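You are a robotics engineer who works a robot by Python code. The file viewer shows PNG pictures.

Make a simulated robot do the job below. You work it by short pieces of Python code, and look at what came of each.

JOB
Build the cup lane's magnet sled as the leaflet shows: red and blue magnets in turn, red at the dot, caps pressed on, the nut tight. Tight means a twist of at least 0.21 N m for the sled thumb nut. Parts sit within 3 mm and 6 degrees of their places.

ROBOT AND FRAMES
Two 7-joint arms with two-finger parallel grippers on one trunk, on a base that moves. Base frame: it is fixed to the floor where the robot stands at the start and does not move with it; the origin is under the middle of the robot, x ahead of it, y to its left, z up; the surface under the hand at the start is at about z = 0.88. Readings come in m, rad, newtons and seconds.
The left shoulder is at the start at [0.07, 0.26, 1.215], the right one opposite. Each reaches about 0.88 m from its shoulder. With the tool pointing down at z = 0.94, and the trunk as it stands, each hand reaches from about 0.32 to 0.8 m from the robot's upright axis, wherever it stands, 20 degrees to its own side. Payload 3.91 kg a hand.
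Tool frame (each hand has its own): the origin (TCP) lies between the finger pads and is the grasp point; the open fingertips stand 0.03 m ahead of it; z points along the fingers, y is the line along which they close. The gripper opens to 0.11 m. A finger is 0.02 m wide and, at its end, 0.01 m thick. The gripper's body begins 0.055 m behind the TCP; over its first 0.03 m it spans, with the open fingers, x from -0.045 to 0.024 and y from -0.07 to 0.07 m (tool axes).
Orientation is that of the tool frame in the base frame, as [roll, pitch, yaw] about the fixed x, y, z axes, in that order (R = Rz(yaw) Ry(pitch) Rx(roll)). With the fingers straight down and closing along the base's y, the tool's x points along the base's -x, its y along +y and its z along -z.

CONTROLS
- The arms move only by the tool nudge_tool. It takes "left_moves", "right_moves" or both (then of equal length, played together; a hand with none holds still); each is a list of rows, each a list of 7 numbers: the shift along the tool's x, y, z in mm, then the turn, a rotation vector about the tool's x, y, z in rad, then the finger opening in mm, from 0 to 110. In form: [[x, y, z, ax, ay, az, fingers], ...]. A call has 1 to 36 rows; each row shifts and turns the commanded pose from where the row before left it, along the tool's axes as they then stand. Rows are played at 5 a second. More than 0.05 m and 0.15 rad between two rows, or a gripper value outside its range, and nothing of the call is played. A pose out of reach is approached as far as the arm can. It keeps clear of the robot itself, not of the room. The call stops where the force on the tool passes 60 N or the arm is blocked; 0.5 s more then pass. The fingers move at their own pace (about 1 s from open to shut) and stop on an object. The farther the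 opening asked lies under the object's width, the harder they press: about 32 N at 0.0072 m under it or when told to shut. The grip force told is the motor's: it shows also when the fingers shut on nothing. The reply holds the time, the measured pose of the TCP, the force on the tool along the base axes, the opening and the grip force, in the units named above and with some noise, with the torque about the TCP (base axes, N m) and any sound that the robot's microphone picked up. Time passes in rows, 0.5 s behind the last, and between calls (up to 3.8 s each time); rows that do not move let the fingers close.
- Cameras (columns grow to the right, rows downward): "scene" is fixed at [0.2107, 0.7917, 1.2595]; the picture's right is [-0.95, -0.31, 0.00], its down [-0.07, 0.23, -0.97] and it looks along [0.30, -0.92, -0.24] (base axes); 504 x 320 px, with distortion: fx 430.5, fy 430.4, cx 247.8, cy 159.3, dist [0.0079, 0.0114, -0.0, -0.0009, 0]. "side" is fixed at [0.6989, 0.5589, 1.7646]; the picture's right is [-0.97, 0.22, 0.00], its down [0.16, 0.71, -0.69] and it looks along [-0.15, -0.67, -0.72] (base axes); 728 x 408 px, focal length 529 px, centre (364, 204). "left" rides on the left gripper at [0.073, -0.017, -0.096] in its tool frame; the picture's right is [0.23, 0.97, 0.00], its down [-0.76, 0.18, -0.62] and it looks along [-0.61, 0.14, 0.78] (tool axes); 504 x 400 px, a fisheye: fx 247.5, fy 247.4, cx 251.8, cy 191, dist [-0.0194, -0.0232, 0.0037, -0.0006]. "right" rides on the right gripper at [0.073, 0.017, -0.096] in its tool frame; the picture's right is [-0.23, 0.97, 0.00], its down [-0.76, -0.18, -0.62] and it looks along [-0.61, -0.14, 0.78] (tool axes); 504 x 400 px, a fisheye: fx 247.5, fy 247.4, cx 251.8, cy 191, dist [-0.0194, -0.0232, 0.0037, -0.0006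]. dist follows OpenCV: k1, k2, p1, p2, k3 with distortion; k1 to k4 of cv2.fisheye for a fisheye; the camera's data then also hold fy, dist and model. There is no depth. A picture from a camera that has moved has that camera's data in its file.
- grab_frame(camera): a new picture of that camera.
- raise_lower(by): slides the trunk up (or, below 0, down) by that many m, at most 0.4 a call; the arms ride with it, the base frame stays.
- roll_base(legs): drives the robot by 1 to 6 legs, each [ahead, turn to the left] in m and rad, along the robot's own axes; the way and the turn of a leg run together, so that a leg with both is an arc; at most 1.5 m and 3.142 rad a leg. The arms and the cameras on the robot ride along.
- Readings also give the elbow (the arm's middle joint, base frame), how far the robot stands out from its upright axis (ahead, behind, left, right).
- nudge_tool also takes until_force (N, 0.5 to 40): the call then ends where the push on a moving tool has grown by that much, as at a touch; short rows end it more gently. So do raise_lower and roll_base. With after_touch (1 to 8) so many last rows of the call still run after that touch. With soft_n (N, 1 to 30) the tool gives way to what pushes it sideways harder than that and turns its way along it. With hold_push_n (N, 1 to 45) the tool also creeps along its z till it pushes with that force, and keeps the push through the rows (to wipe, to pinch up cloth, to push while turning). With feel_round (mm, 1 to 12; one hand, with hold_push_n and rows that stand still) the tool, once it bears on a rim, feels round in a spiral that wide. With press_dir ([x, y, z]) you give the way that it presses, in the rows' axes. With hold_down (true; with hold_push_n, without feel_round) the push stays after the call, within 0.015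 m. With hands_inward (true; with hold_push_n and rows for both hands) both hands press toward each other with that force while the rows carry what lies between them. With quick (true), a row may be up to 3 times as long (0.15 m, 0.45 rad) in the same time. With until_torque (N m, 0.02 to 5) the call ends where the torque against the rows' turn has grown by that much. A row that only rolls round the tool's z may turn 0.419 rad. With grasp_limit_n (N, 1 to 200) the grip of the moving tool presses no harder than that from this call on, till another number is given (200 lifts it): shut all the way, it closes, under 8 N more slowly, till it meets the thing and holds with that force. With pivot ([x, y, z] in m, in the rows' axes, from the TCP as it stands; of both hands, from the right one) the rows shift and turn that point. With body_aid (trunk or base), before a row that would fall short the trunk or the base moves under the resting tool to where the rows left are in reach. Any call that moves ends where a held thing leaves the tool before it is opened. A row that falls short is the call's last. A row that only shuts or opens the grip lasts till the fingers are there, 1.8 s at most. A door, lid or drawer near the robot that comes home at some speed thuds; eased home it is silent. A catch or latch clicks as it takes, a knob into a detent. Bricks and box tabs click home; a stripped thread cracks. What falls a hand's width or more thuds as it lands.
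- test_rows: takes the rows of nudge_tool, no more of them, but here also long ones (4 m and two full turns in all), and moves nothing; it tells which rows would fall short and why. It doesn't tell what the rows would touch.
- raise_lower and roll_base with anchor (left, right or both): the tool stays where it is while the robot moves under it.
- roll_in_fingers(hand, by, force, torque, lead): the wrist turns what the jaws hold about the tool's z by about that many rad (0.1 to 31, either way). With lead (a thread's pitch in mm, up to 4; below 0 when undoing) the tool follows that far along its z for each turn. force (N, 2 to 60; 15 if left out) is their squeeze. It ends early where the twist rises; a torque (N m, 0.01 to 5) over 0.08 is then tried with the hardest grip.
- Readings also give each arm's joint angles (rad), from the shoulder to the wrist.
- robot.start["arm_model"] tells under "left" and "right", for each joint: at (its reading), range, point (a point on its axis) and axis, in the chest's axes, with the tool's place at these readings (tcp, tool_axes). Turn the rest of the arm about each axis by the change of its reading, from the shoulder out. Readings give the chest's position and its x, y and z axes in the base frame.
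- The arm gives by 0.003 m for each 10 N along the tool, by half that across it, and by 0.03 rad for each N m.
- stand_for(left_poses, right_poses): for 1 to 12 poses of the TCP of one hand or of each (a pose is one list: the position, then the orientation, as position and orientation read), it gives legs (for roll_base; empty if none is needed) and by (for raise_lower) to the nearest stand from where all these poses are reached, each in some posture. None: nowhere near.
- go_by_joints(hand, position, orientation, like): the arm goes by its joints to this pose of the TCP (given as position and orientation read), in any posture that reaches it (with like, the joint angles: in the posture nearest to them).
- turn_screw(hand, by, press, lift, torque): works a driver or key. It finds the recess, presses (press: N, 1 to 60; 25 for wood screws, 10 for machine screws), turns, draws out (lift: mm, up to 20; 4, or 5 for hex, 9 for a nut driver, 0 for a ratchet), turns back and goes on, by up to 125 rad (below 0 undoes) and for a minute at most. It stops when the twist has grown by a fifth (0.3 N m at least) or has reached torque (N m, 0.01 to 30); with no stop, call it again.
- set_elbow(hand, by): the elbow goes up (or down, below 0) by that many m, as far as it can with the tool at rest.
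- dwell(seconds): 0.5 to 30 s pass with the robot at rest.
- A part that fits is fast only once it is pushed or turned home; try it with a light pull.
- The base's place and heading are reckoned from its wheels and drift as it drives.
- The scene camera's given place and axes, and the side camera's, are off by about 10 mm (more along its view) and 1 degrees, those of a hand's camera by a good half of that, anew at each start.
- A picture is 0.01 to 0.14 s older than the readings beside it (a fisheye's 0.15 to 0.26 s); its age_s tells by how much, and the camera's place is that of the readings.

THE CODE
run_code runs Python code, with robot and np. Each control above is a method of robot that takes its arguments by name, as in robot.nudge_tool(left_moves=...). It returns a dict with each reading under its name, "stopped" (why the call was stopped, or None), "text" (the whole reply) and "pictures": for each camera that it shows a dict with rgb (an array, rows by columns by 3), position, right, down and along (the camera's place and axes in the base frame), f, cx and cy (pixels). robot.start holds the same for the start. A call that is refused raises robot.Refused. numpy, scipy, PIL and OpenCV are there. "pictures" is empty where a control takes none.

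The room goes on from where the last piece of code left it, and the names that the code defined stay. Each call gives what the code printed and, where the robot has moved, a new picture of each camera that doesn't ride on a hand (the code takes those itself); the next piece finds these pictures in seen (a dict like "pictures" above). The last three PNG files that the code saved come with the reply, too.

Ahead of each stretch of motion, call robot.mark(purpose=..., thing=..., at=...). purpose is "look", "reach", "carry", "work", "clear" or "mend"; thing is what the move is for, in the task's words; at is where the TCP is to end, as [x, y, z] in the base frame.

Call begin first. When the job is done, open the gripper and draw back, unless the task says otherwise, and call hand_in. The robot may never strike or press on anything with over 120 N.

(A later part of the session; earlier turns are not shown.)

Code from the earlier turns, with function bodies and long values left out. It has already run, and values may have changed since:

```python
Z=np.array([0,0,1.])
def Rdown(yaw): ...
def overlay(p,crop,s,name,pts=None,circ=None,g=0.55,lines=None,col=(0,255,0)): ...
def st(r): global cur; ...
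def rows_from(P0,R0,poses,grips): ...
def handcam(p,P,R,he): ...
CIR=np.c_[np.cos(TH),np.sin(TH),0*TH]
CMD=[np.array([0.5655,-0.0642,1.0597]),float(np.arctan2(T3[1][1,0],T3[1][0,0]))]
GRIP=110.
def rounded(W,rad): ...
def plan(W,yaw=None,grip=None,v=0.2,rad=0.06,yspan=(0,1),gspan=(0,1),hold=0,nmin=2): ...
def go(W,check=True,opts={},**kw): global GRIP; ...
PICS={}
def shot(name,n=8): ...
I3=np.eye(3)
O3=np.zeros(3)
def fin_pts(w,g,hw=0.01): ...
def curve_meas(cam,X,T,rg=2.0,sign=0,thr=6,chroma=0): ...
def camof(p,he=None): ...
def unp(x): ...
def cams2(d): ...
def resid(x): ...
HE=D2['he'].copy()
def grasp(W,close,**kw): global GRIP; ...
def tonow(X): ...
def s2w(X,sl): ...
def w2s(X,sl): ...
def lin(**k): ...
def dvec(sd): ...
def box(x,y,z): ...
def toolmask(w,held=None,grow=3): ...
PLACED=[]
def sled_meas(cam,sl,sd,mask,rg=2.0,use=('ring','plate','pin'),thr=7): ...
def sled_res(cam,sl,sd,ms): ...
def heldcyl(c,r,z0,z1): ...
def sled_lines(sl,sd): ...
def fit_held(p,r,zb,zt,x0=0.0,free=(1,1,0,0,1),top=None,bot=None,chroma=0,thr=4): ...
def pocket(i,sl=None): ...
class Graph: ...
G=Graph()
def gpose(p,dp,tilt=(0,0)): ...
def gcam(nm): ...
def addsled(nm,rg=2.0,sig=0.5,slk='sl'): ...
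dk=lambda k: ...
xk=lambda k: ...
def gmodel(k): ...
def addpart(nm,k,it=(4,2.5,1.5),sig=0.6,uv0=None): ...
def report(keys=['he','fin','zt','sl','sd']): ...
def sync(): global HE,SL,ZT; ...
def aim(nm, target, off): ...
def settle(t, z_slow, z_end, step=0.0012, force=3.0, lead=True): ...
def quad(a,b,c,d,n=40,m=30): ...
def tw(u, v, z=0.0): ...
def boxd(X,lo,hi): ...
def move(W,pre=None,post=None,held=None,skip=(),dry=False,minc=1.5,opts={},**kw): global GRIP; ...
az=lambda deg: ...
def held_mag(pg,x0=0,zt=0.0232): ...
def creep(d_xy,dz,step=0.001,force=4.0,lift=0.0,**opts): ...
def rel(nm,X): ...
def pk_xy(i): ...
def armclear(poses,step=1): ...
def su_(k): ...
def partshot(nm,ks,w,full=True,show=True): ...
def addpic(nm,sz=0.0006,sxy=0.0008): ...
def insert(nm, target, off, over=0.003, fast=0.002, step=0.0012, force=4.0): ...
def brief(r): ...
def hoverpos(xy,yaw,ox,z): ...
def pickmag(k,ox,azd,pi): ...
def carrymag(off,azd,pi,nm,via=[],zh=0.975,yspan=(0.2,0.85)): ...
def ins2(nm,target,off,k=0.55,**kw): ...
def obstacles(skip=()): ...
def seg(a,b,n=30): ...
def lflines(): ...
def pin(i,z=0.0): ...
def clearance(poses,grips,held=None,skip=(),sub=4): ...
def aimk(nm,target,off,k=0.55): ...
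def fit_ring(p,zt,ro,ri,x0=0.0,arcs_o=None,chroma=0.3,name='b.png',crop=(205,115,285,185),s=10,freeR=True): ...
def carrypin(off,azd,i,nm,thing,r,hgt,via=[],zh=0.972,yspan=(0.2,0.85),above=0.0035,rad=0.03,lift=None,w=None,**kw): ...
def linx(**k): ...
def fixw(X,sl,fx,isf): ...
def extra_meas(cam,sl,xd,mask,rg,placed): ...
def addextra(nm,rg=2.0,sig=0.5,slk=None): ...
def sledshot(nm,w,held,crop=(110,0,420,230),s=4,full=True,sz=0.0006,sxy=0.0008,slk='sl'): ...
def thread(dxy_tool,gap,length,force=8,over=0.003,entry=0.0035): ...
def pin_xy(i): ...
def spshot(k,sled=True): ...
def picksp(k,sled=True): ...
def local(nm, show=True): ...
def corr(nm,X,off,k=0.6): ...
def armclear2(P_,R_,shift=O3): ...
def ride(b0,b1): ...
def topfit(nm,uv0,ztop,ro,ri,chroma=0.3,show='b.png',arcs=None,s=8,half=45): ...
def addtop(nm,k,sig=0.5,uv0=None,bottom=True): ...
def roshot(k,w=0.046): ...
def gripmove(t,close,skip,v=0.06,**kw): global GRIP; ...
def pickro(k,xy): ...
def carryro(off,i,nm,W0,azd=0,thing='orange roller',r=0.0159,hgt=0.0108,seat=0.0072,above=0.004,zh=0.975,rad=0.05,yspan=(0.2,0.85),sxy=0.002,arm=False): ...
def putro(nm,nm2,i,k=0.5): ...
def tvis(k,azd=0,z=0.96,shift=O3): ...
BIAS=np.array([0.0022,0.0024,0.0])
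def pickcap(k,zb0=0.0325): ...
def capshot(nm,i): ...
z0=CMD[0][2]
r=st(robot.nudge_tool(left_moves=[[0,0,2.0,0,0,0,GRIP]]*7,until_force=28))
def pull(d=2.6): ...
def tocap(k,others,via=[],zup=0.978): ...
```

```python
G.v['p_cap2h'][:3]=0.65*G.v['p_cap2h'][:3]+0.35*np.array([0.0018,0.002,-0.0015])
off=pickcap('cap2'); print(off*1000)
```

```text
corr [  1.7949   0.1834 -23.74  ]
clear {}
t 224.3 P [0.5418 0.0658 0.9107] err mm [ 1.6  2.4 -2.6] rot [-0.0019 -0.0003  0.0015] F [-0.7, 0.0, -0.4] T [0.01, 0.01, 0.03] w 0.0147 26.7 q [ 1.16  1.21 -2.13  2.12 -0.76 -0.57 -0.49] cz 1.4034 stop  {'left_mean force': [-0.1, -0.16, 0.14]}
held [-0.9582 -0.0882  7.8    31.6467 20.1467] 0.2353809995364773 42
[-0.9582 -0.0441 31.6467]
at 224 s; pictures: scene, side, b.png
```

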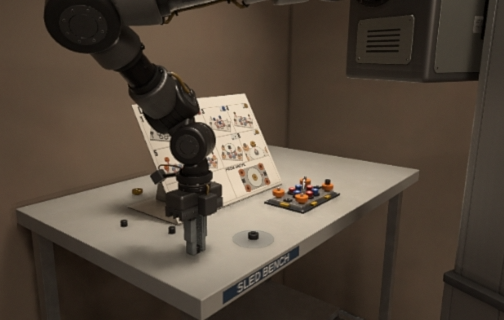

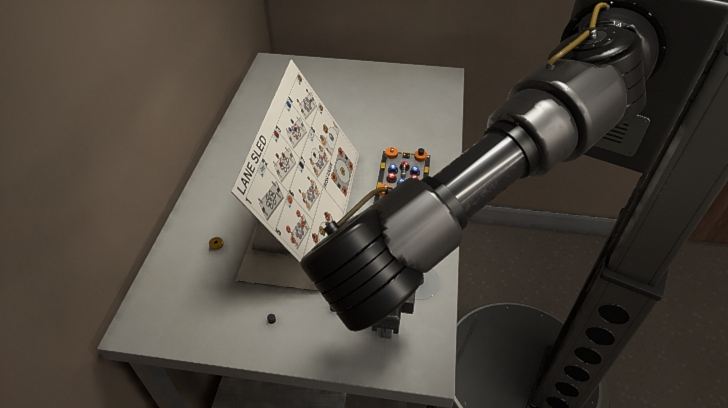

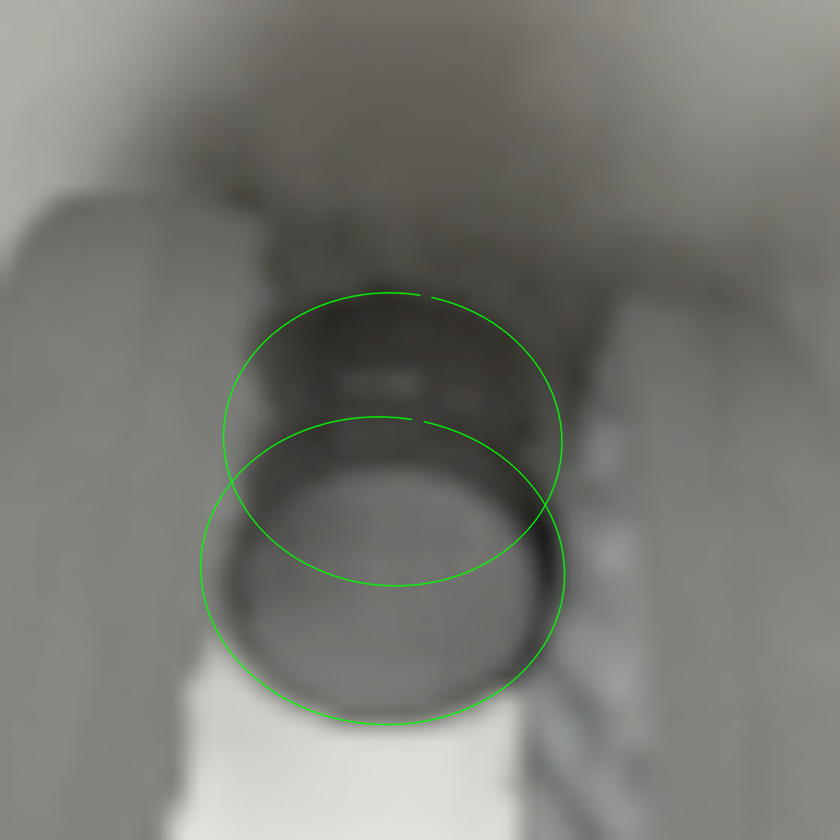

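```python
def carrycap(i,nm,via=[],zh=0.982):
    carryro(off,i,nm,[np.r_[CMD[0][:2],0.972]]+via,thing='black cap',r=0.0078,hgt=0.012,seat=0.0205,zh=zh,arm=True)
    p=PICS[nm]; cam=handcam(p,O3,I3,HE)
    v,rms,n=fit_held(p,0.0078,off[2],off[2]-0.0115,x0=off[0],free=(1,1,0,0,0),chroma=0.3); print('held',v*1000,rms,n)
    overlay(cam,(210,110,280,180),12,'b.png',lines=[np.array([v[0],v[1],z])+v[2]*CIR for z in v[3:]],g=0.5)
carrycap(3,'c2',[tw(0.03,0.08,0.984)])
```

```text
[(179, 179), (195, 195), (186, 186), (178, 180), (161, 173), (164, 167), (163, 163), (158, 158), (148, 148)]
rows 18 clear {'pins/tip': 7.4, 'pins/held': 5.0} 
t 228.4 P [ 0.4036 -0.3956  0.957 ] err mm [ 1.   2.2 -1.6] rot [-0.0019 -0.0003  0.0015] F [-0.1, 0.5, -0.8] T [0.04, 0.03, 0.01] w 0.0147 27.2 q [ 1.35 -0.08 -1.93  1.31 -1.18 -0.13  0.21] cz 1.4072 stop  
c2 dp [ 2.19  3.25 -1.17  0.53 -0.19  1.48] rms 0.55 0.62 n 75 34 sl [ 0.3953 -0.3204  0.8939 -0.3845]
pin top [-0.64  0.69 34.48] part [-0.9582 -0.0441 31.6467]
held [-0.9827  0.0219  7.8    31.6467 20.1467] 0.2656722514691309 38
at 228 s; pictures: scene, side, a.png, b.png
```

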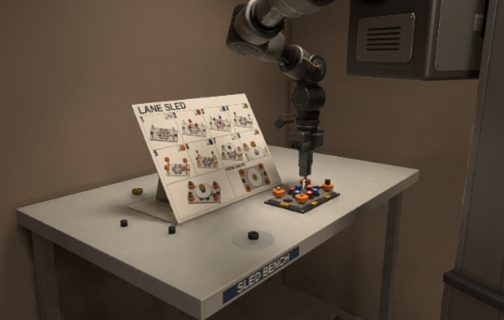

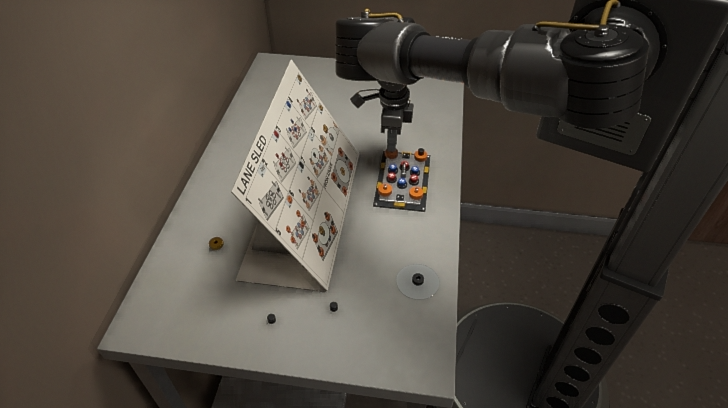

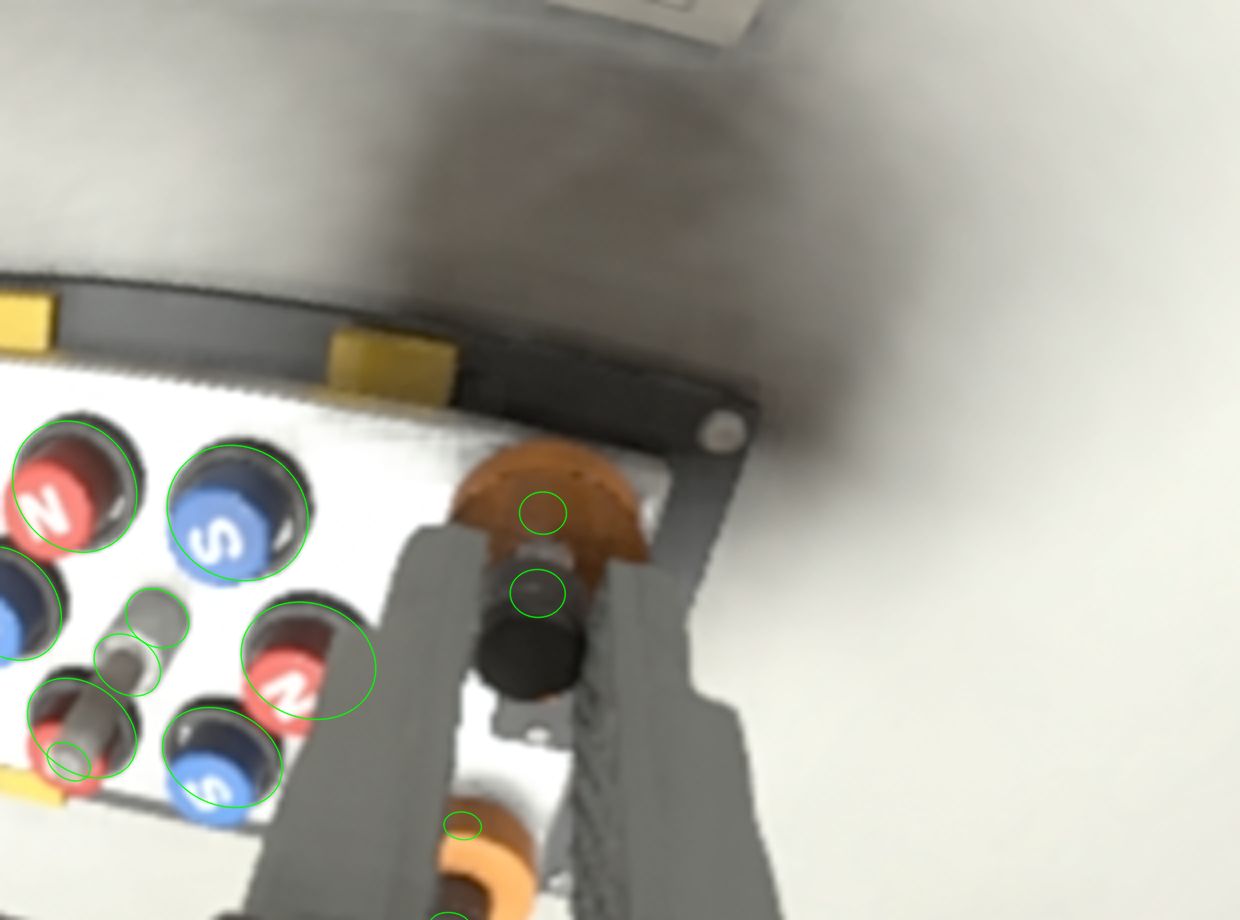

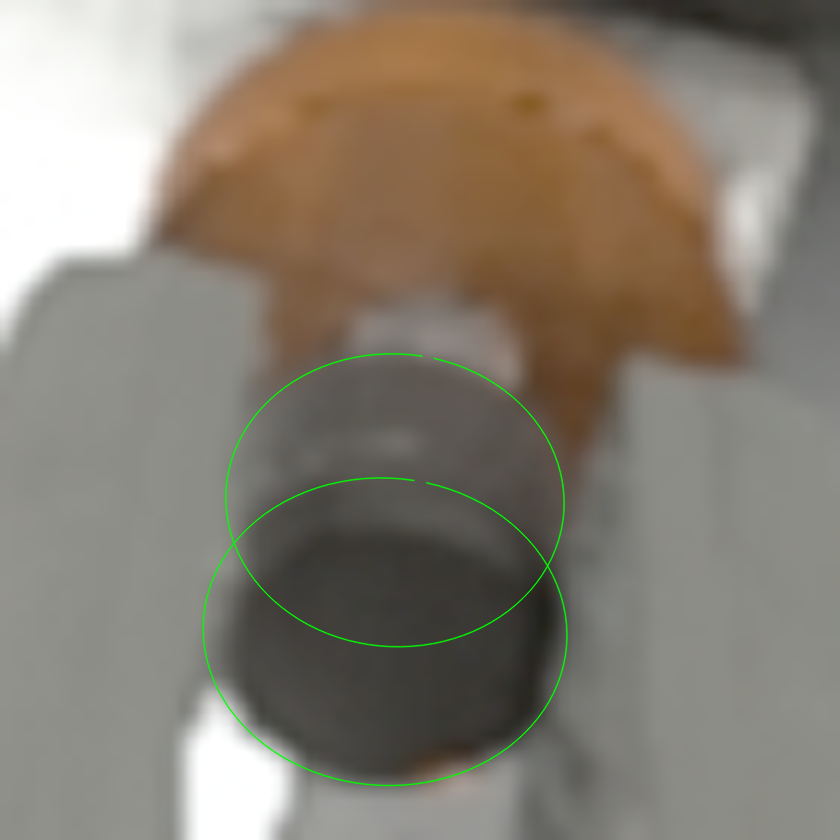

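```python
def setcap(d,F=26):
    # d: pin top minus cap bottom, tool axes, m
    Rr=Rdown(CMD[1]); a=CMD[0]+Rr@np.r_[d[:2],0]; zs=list(np.arange(0.001,d[2]+0.0085,0.0018)); z_hover=cur['left_position'][2]
    poses=[(a-Z*z,Rr) for z in zs]
    r=st(robot.nudge_tool(left_moves=rows_from(CMD[0],Rr,poses,[GRIP]*len(poses)),until_force=8))
    CMD[0]=np.r_[a[:2],poses[-1][0][2] if r['stopped'] is None else r['left_position'][2]]; brief(r)
    depth=z_hover-r['left_position'][2]-d[2]; print('depth',depth*1000)
    if depth<0.0045: print('NOT ON'); return False
    robot.mark(purpose='work',thing='black cap',at=(CMD[0]+BIAS-Z*0.002).round(4).tolist())
    z0=CMD[0][2]
    r=st(robot.nudge_tool(left_moves=[[0,0,2.0,0,0,0,GRIP]]*8,until_force=F))
    CMD[0][2]=r['left_position'][2] if r['stopped'] else z0-0.016; brief(r)
    if r.get('heard')!='snap': print('NO SNAP'); return False
    pull(); return True
ok=setcap(np.array([0.0002,0.0008,0.0028])); capshot('c2b',3)
```

```text
t 230.1 P [ 0.4038 -0.3973  0.9527] err mm [1.3 1.4 0. ] rot [-0.0019 -0.0003  0.0015] F [0.2, 0.2, -0.2] T [0.0, 0.04, -0.02] w 0.0147 26.9 q [ 1.34 -0.09 -1.94  1.29 -1.18 -0.13  0.2 ] cz 1.4071 stop stopped in row 6 (left hand): the force on the tool changed by as much as was asked; the c 
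depth 1.4999999999999705
NOT ON
c2b dp [ 2.07  2.66 -0.61  0.42 -0.11  1.35] rms 0.55 0.55 n 74 37 sl [ 0.3953 -0.3204  0.8939 -0.3845]
pin top - cap bottom [ 0.0182 -0.6459 -2.4767]
held [-0.9857  0.1148  7.8    31.6467 20.1467] 0.19012994846604586 40
at 230 s; pictures: scene, side, a.png, b.png
```

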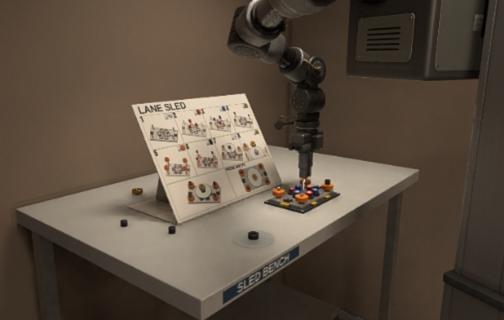

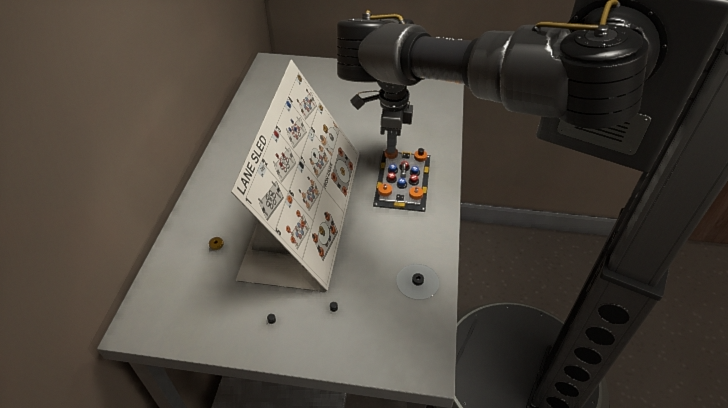

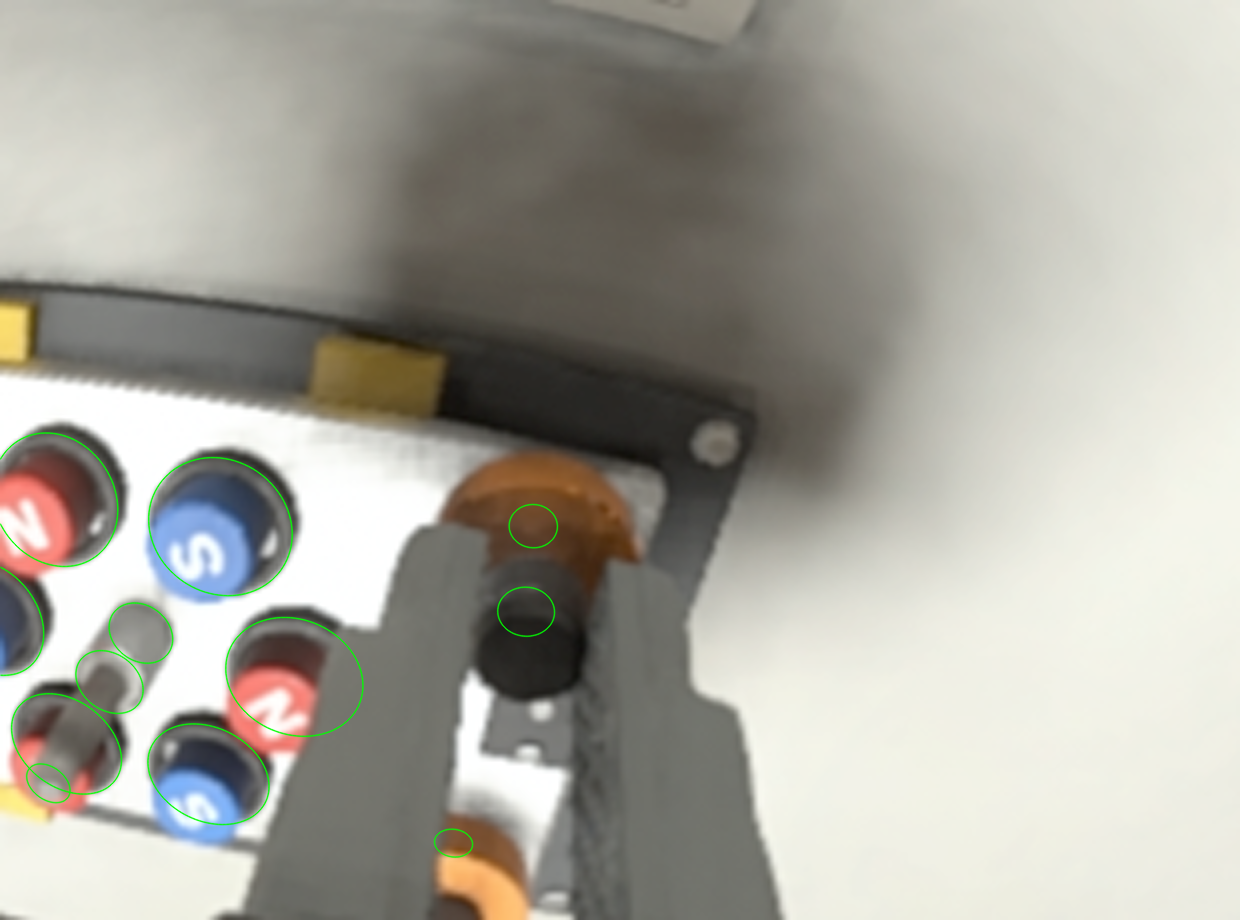

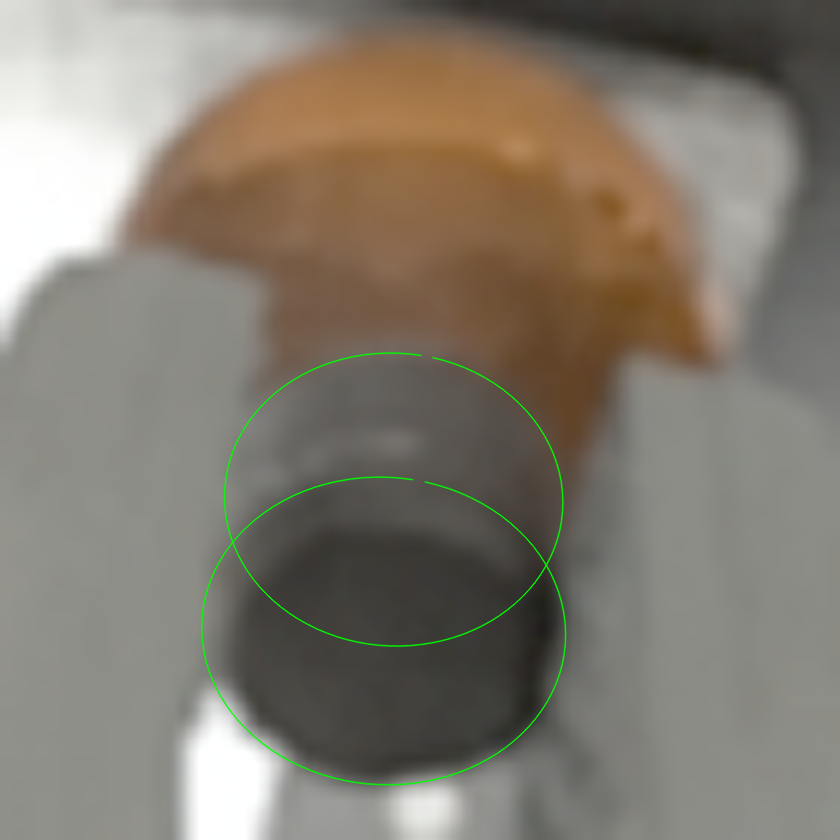

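```python
robot.mark(purpose='carry',thing='black cap',at=(CMD[0]+BIAS-Z*0.006).round(4).tolist())
Rr=Rdown(CMD[1]); a=CMD[0]+Rr@np.array([0.0,-0.0006,0]); zs=[0.0,0.0015,0.003,0.0045,0.006,0.0075]; zh_=cur['left_position'][2]
poses=[(a-Z*z,Rr) for z in zs]
r=st(robot.nudge_tool(left_moves=rows_from(CMD[0],Rr,poses,[GRIP]*len(poses)),until_force=10))
CMD[0]=np.r_[a[:2],poses[-1][0][2] if r['stopped'] is None else r['left_position'][2]]; brief(r)
d=capshot('c2c',3)
```

```text
t 231.4 P [ 0.4045 -0.3961  0.9464] err mm [1.8 2.  1.2] rot [-0.0019 -0.0003  0.0015] F [0.0, 0.4, 2.7] T [0.01, 0.05, 0.02] w 0.0147 26.8 q [ 1.33 -0.09 -1.94  1.28 -1.17 -0.13  0.19] cz 1.4072 stop  
c2c dp [ 2.2   2.58  2.45  0.1  -0.2   0.57] rms 0.51 0.56 n 73 36 sl [ 0.3953 -0.3204  0.8939 -0.3845]
pin top - cap bottom [-0.1318 -0.0859 -6.9067]
held [-0.9909  0.1592  7.8    31.6467 20.1467] 0.30815493822849566 36
at 231 s; pictures: scene, side, a.png, b.png
```

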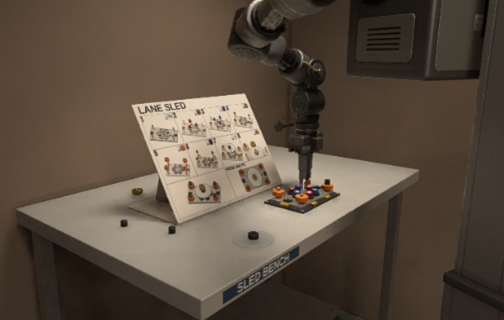

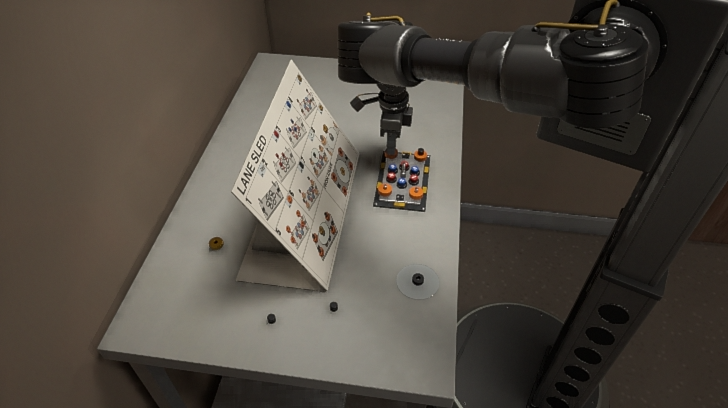

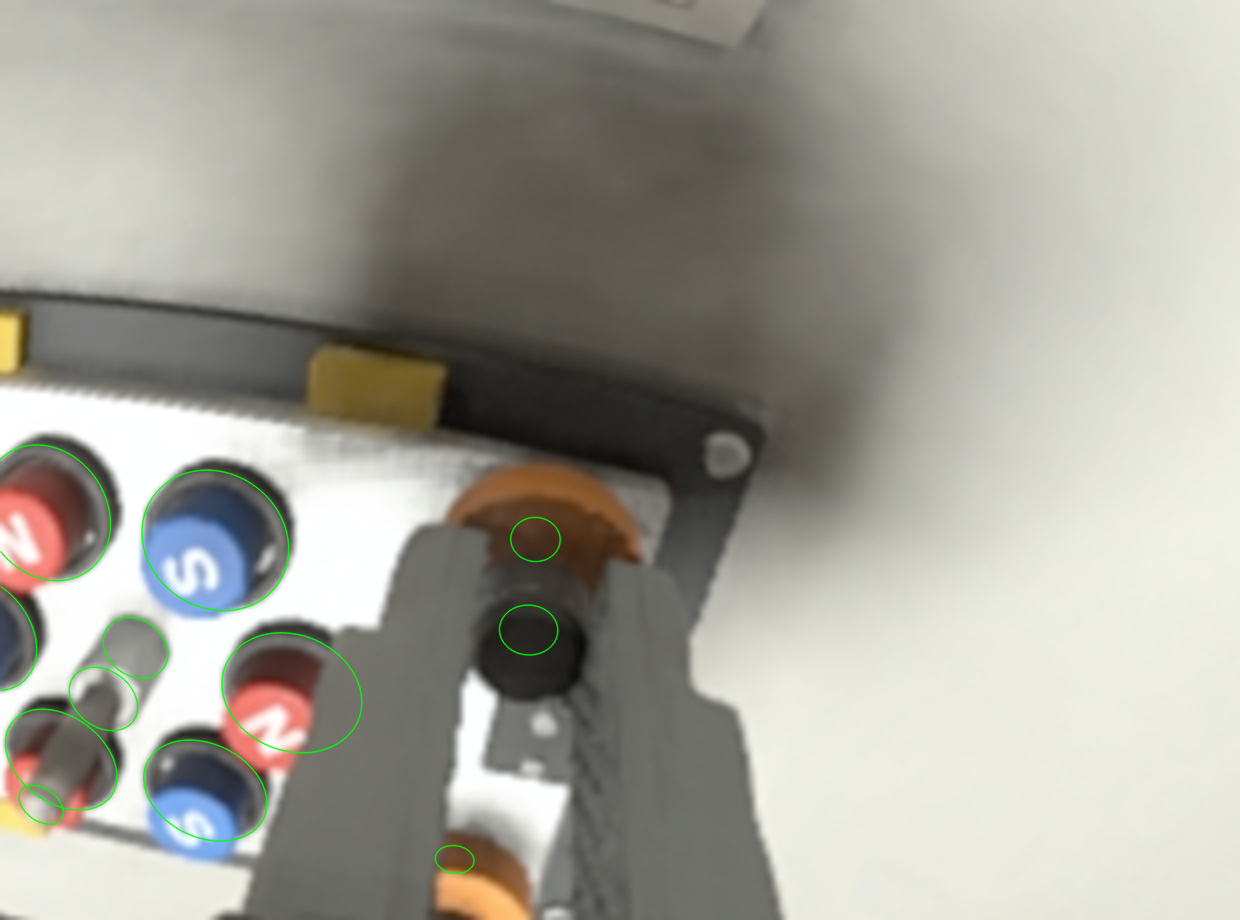

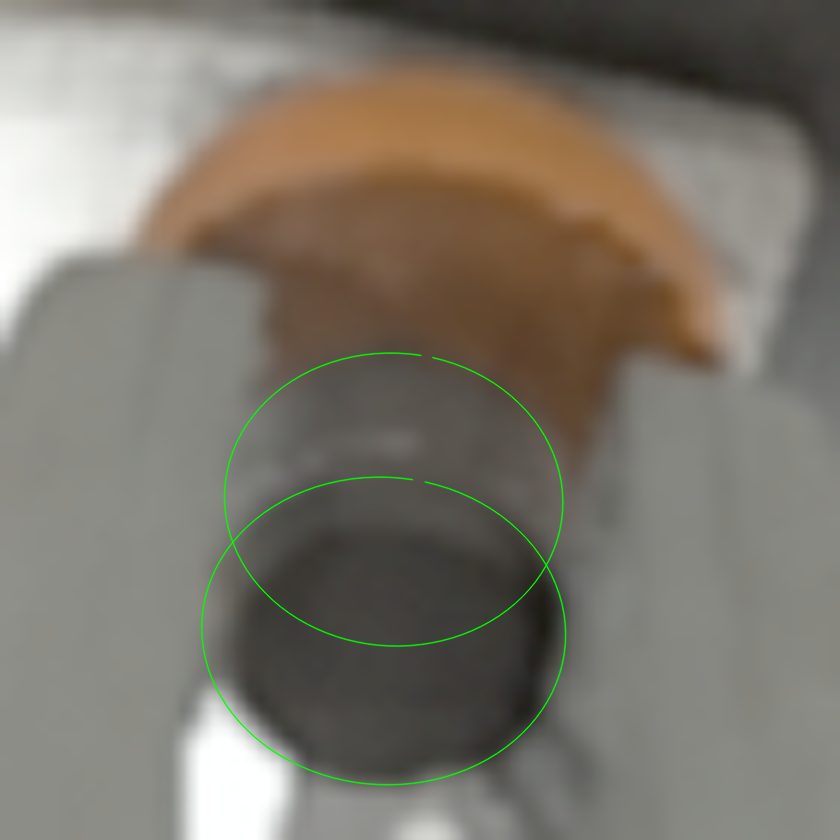

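```python
def presscap(F=26):
    robot.mark(purpose='work',thing='black cap',at=(CMD[0]+BIAS-Z*0.002).round(4).tolist())
    z0=CMD[0][2]
    r=st(robot.nudge_tool(left_moves=[[0,0,2.0,0,0,0,GRIP]]*8,until_force=F))
    CMD[0][2]=r['left_position'][2] if r['stopped'] else z0-0.016; brief(r)
    if 'snap' not in str(r.get('heard')): print('NO SNAP'); return False
    pull(); return True
ok=presscap(25); capshot('c2d',3)
```

```text
t 233.5 P [ 0.4043 -0.3975  0.9431] err mm [1.6 0.6 0. ] rot [ 0.0002 -0.0011  0.0015] F [-1.5, -0.5, 1.8] T [-0.03, 0.01, -0.01] w 0.0147 27.2 q [ 1.32 -0.09 -1.94  1.27 -1.17 -0.13  0.18] cz 1.4054 stop stopped in row 8 (left hand): the force on the tool changed by as much as was asked; the c {'heard': 'snap'}
t 234.3 P [ 0.4038 -0.3962  0.9443] err mm [ 1.1  1.9 -1.4] rot [-0.0019 -0.0003  0.0015] F [-1.0, 0.8, -4.0] T [-0.1, 0.03, 0.06] w 0.0147 26.8 q [ 1.33 -0.09 -1.94  1.28 -1.17 -0.14  0.18] cz 1.4056 stop  {'left_mean force': [-1.07, 1.25, -4.36]}
c2d dp [ 2.11  2.46 -1.27 -0.07 -0.24 -0.05] rms 0.48 0.7 n 72 36 sl [ 0.3953 -0.3204  0.8939 -0.3845]
pin top - cap bottom [ -0.1118  -0.2359 -10.1367]
held [-2.3518  0.0584  7.8    31.6467 20.1467] 0.4090961042094875 25
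at 234 s; pictures: scene, side, a.png, b.png
```

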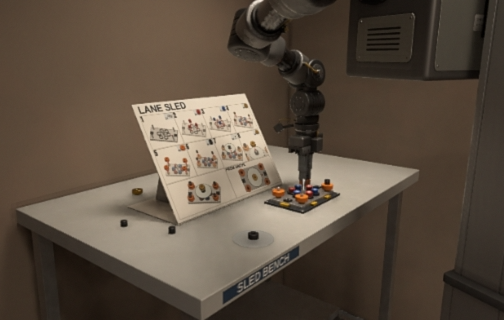

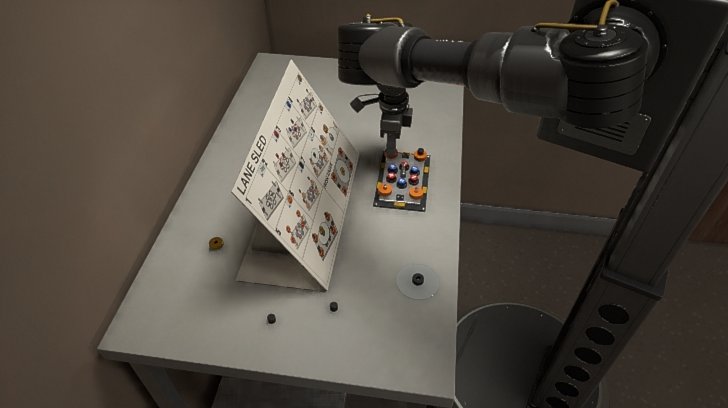

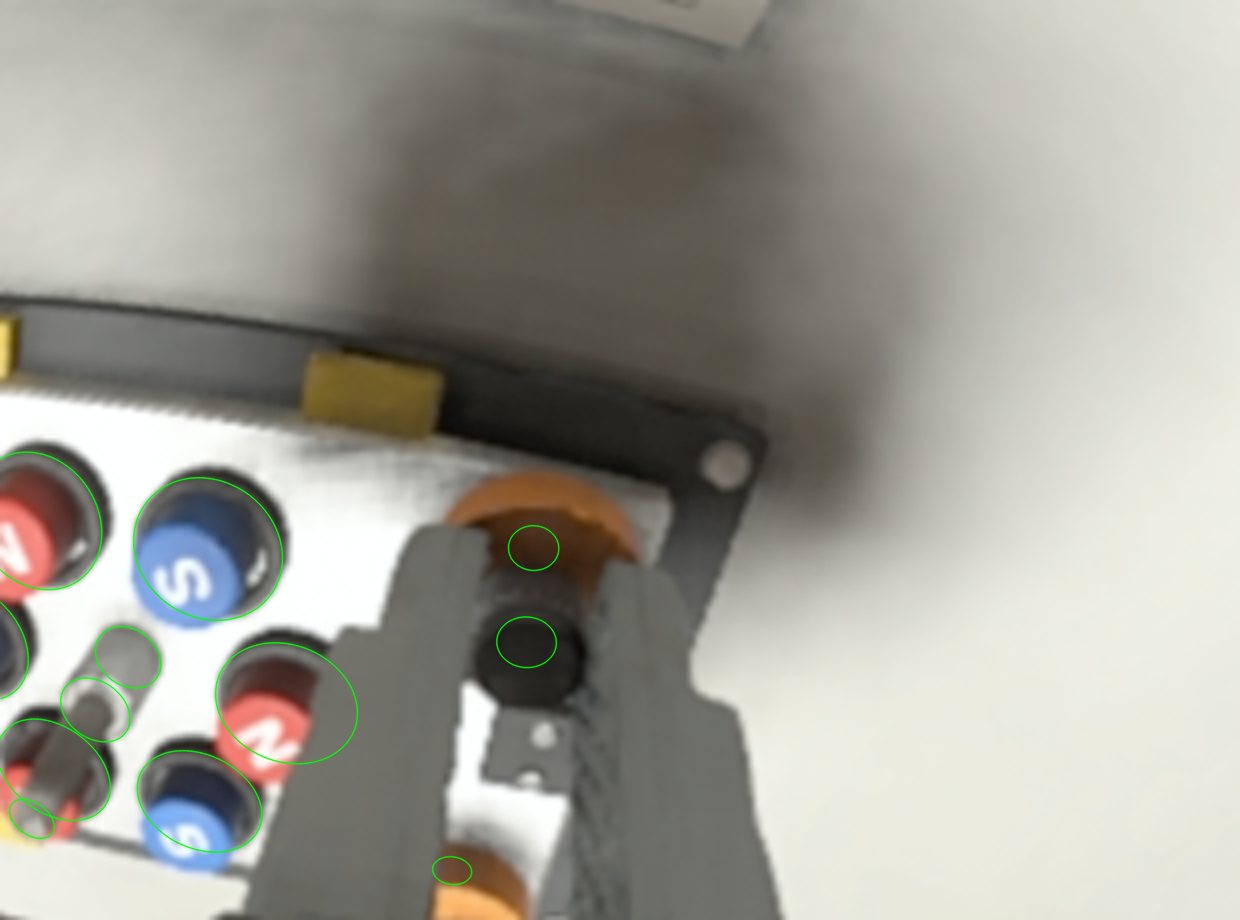

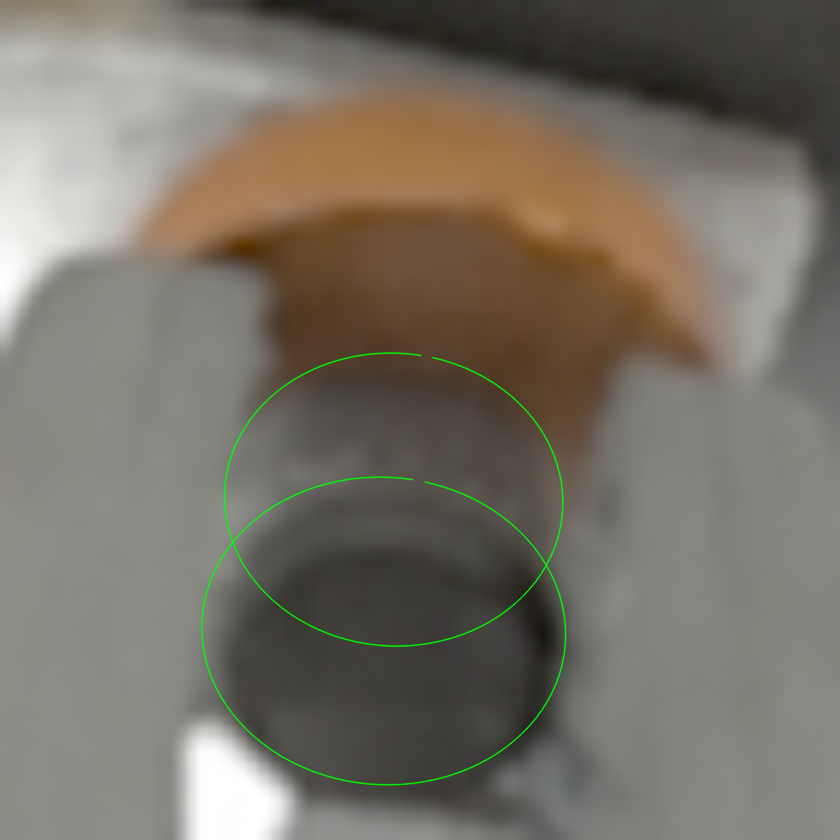

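```python
PLACED.append((*pin_xy(3),0.0078,0.0205,0.0325))
tocap('cap3',[],via=[tw(0.036,0.10,0.982),tw(0.06,0.33,0.972)],zup=0.982)
```

```text
[(145, 145), (159, 159), (160, 160), (157, 157), (149, 149), (141, 141), (120, 120), (91, 91), (88, 88)]
rows 18 clear {'leaflet/tip': 21.0, 'leaflet/cam': 21.7, 'pins/tip': 8.8, 'placed/tip': 3.9} 
t 239.6 P [ 0.6305 -0.0065  0.9369] err mm [ 2.1  1.5 -0.1] rot [-0.0019 -0.0003  0.0015] F [0.9, -0.7, -0.8] T [0.02, -0.03, 0.03] w 0.0307 0.0 q [ 1.3   1.08 -2.02  1.89 -0.94 -0.32 -0.47] cz 1.406 stop  
cap3h dp [ 1.78  1.45 -0.02  0.08 -0.06 -0.  ] {'cap3': 0.21} rel [-0.44 -1.18 57.05]
at 240 s; pictures: scene, side, a.png
```

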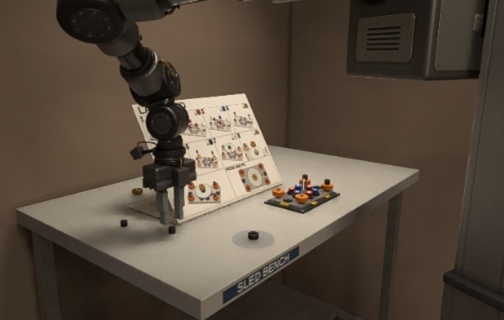

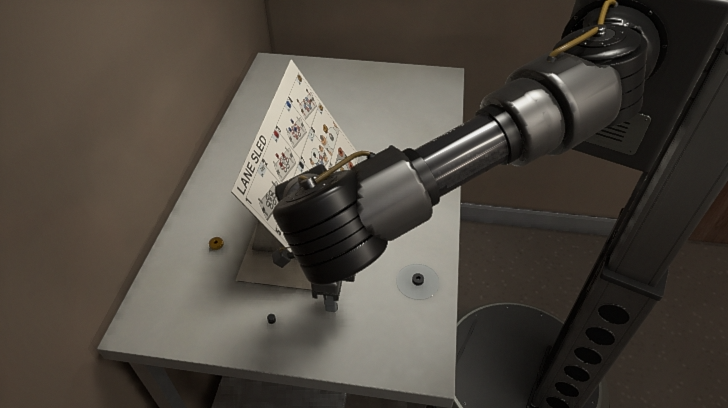

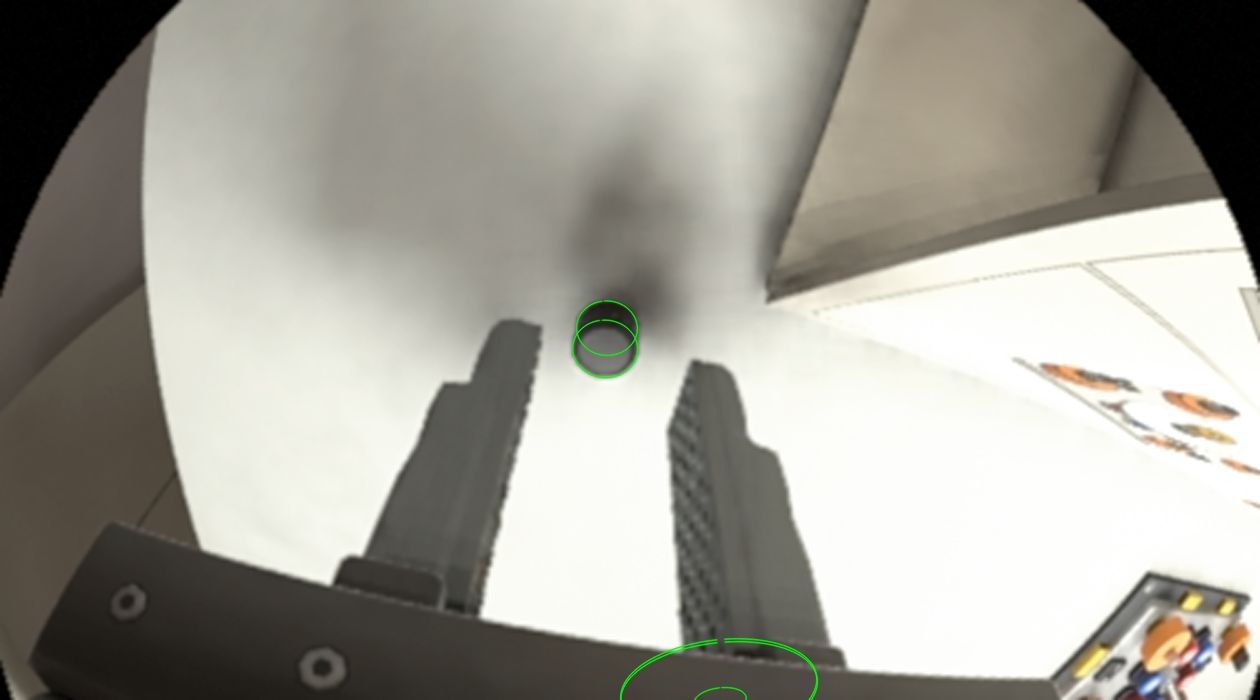

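```python
off=pickcap('cap3'); print(off*1000)
```

```text
corr [  0.2722   1.0906 -24.5481]
clear {'leaflet/tip': 15.0, 'leaflet/body': 30.7, 'leaflet/cam': 30.1}
t 241.5 P [ 0.6316 -0.0055  0.9124] err mm [ 2.9  1.4 -0.1] rot [0.0013 0.0016 0.0025] F [-0.2, 0.1, 0.9] T [0.0, 0.01, 0.03] w 0.0145 23.8 q [ 1.26  1.05 -2.05  1.82 -0.87 -0.32 -0.5 ] cz 1.4069 stop  {'left_mean force': [0.31, 0.86, 0.49]}
held [ 0.4098 -0.0685  7.8    32.2638 20.7638] 0.23536133188217356 41
[ 0.4098 -0.0343 32.2638]
at 242 s; pictures: scene, side, b.png
```

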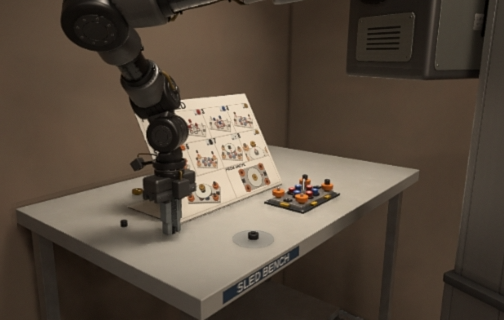

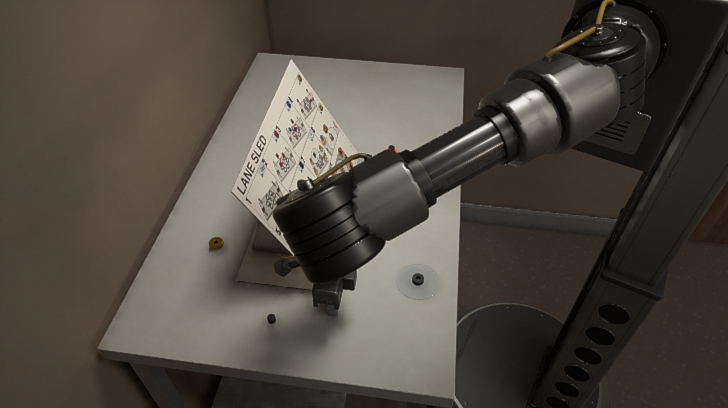

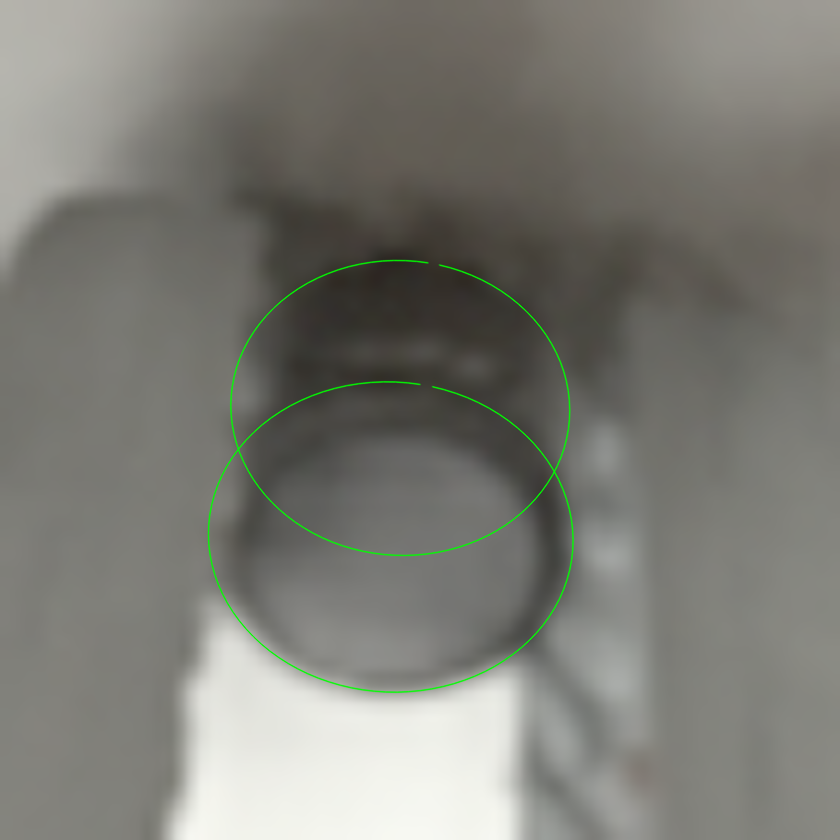

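```python
BIAS=np.array([0.0022,0.0027,0.0])
carrycap(1,'c3',[tw(0.05,0.33,0.974)],zh=0.976)
```

```text
[(79, 79), (107, 107), (147, 147), (168, 168), (158, 188), (152, 208), (161, 215), (158, 212)]
rows 15 clear {'leaflet/tip': 22.6, 'leaflet/body': 31.7, 'leaflet/cam': 25.5, 'leaflet/held': 34.5, 'pins/tip': 7.9, 'pins/held': 5.0} 
t 244.7 P [ 0.3876 -0.2471  0.9594] err mm [3.5 1.3 0.2] rot [0.0013 0.0016 0.0035] F [0.7, 0.2, -0.4] T [-0.04, -0.01, 0.0] w 0.0145 23.8 q [ 1.36  0.16 -2.02  1.96 -1.2  -0.37  0.58] cz 1.4044 stop  
c3 dp [ 3.3   2.97  1.77 -1.09 -0.38  0.46] rms 0.57 1.13 n 102 51 sl [ 0.3953 -0.3204  0.8939 -0.3845]
pin top [-0.45  0.61 38.04] part [ 0.4098 -0.0343 32.2638]
held [ 0.349  -0.1007  7.8    32.2638 20.7638] 0.22820789566860752 43
at 245 s; pictures: scene, side, a.png, b.png
```

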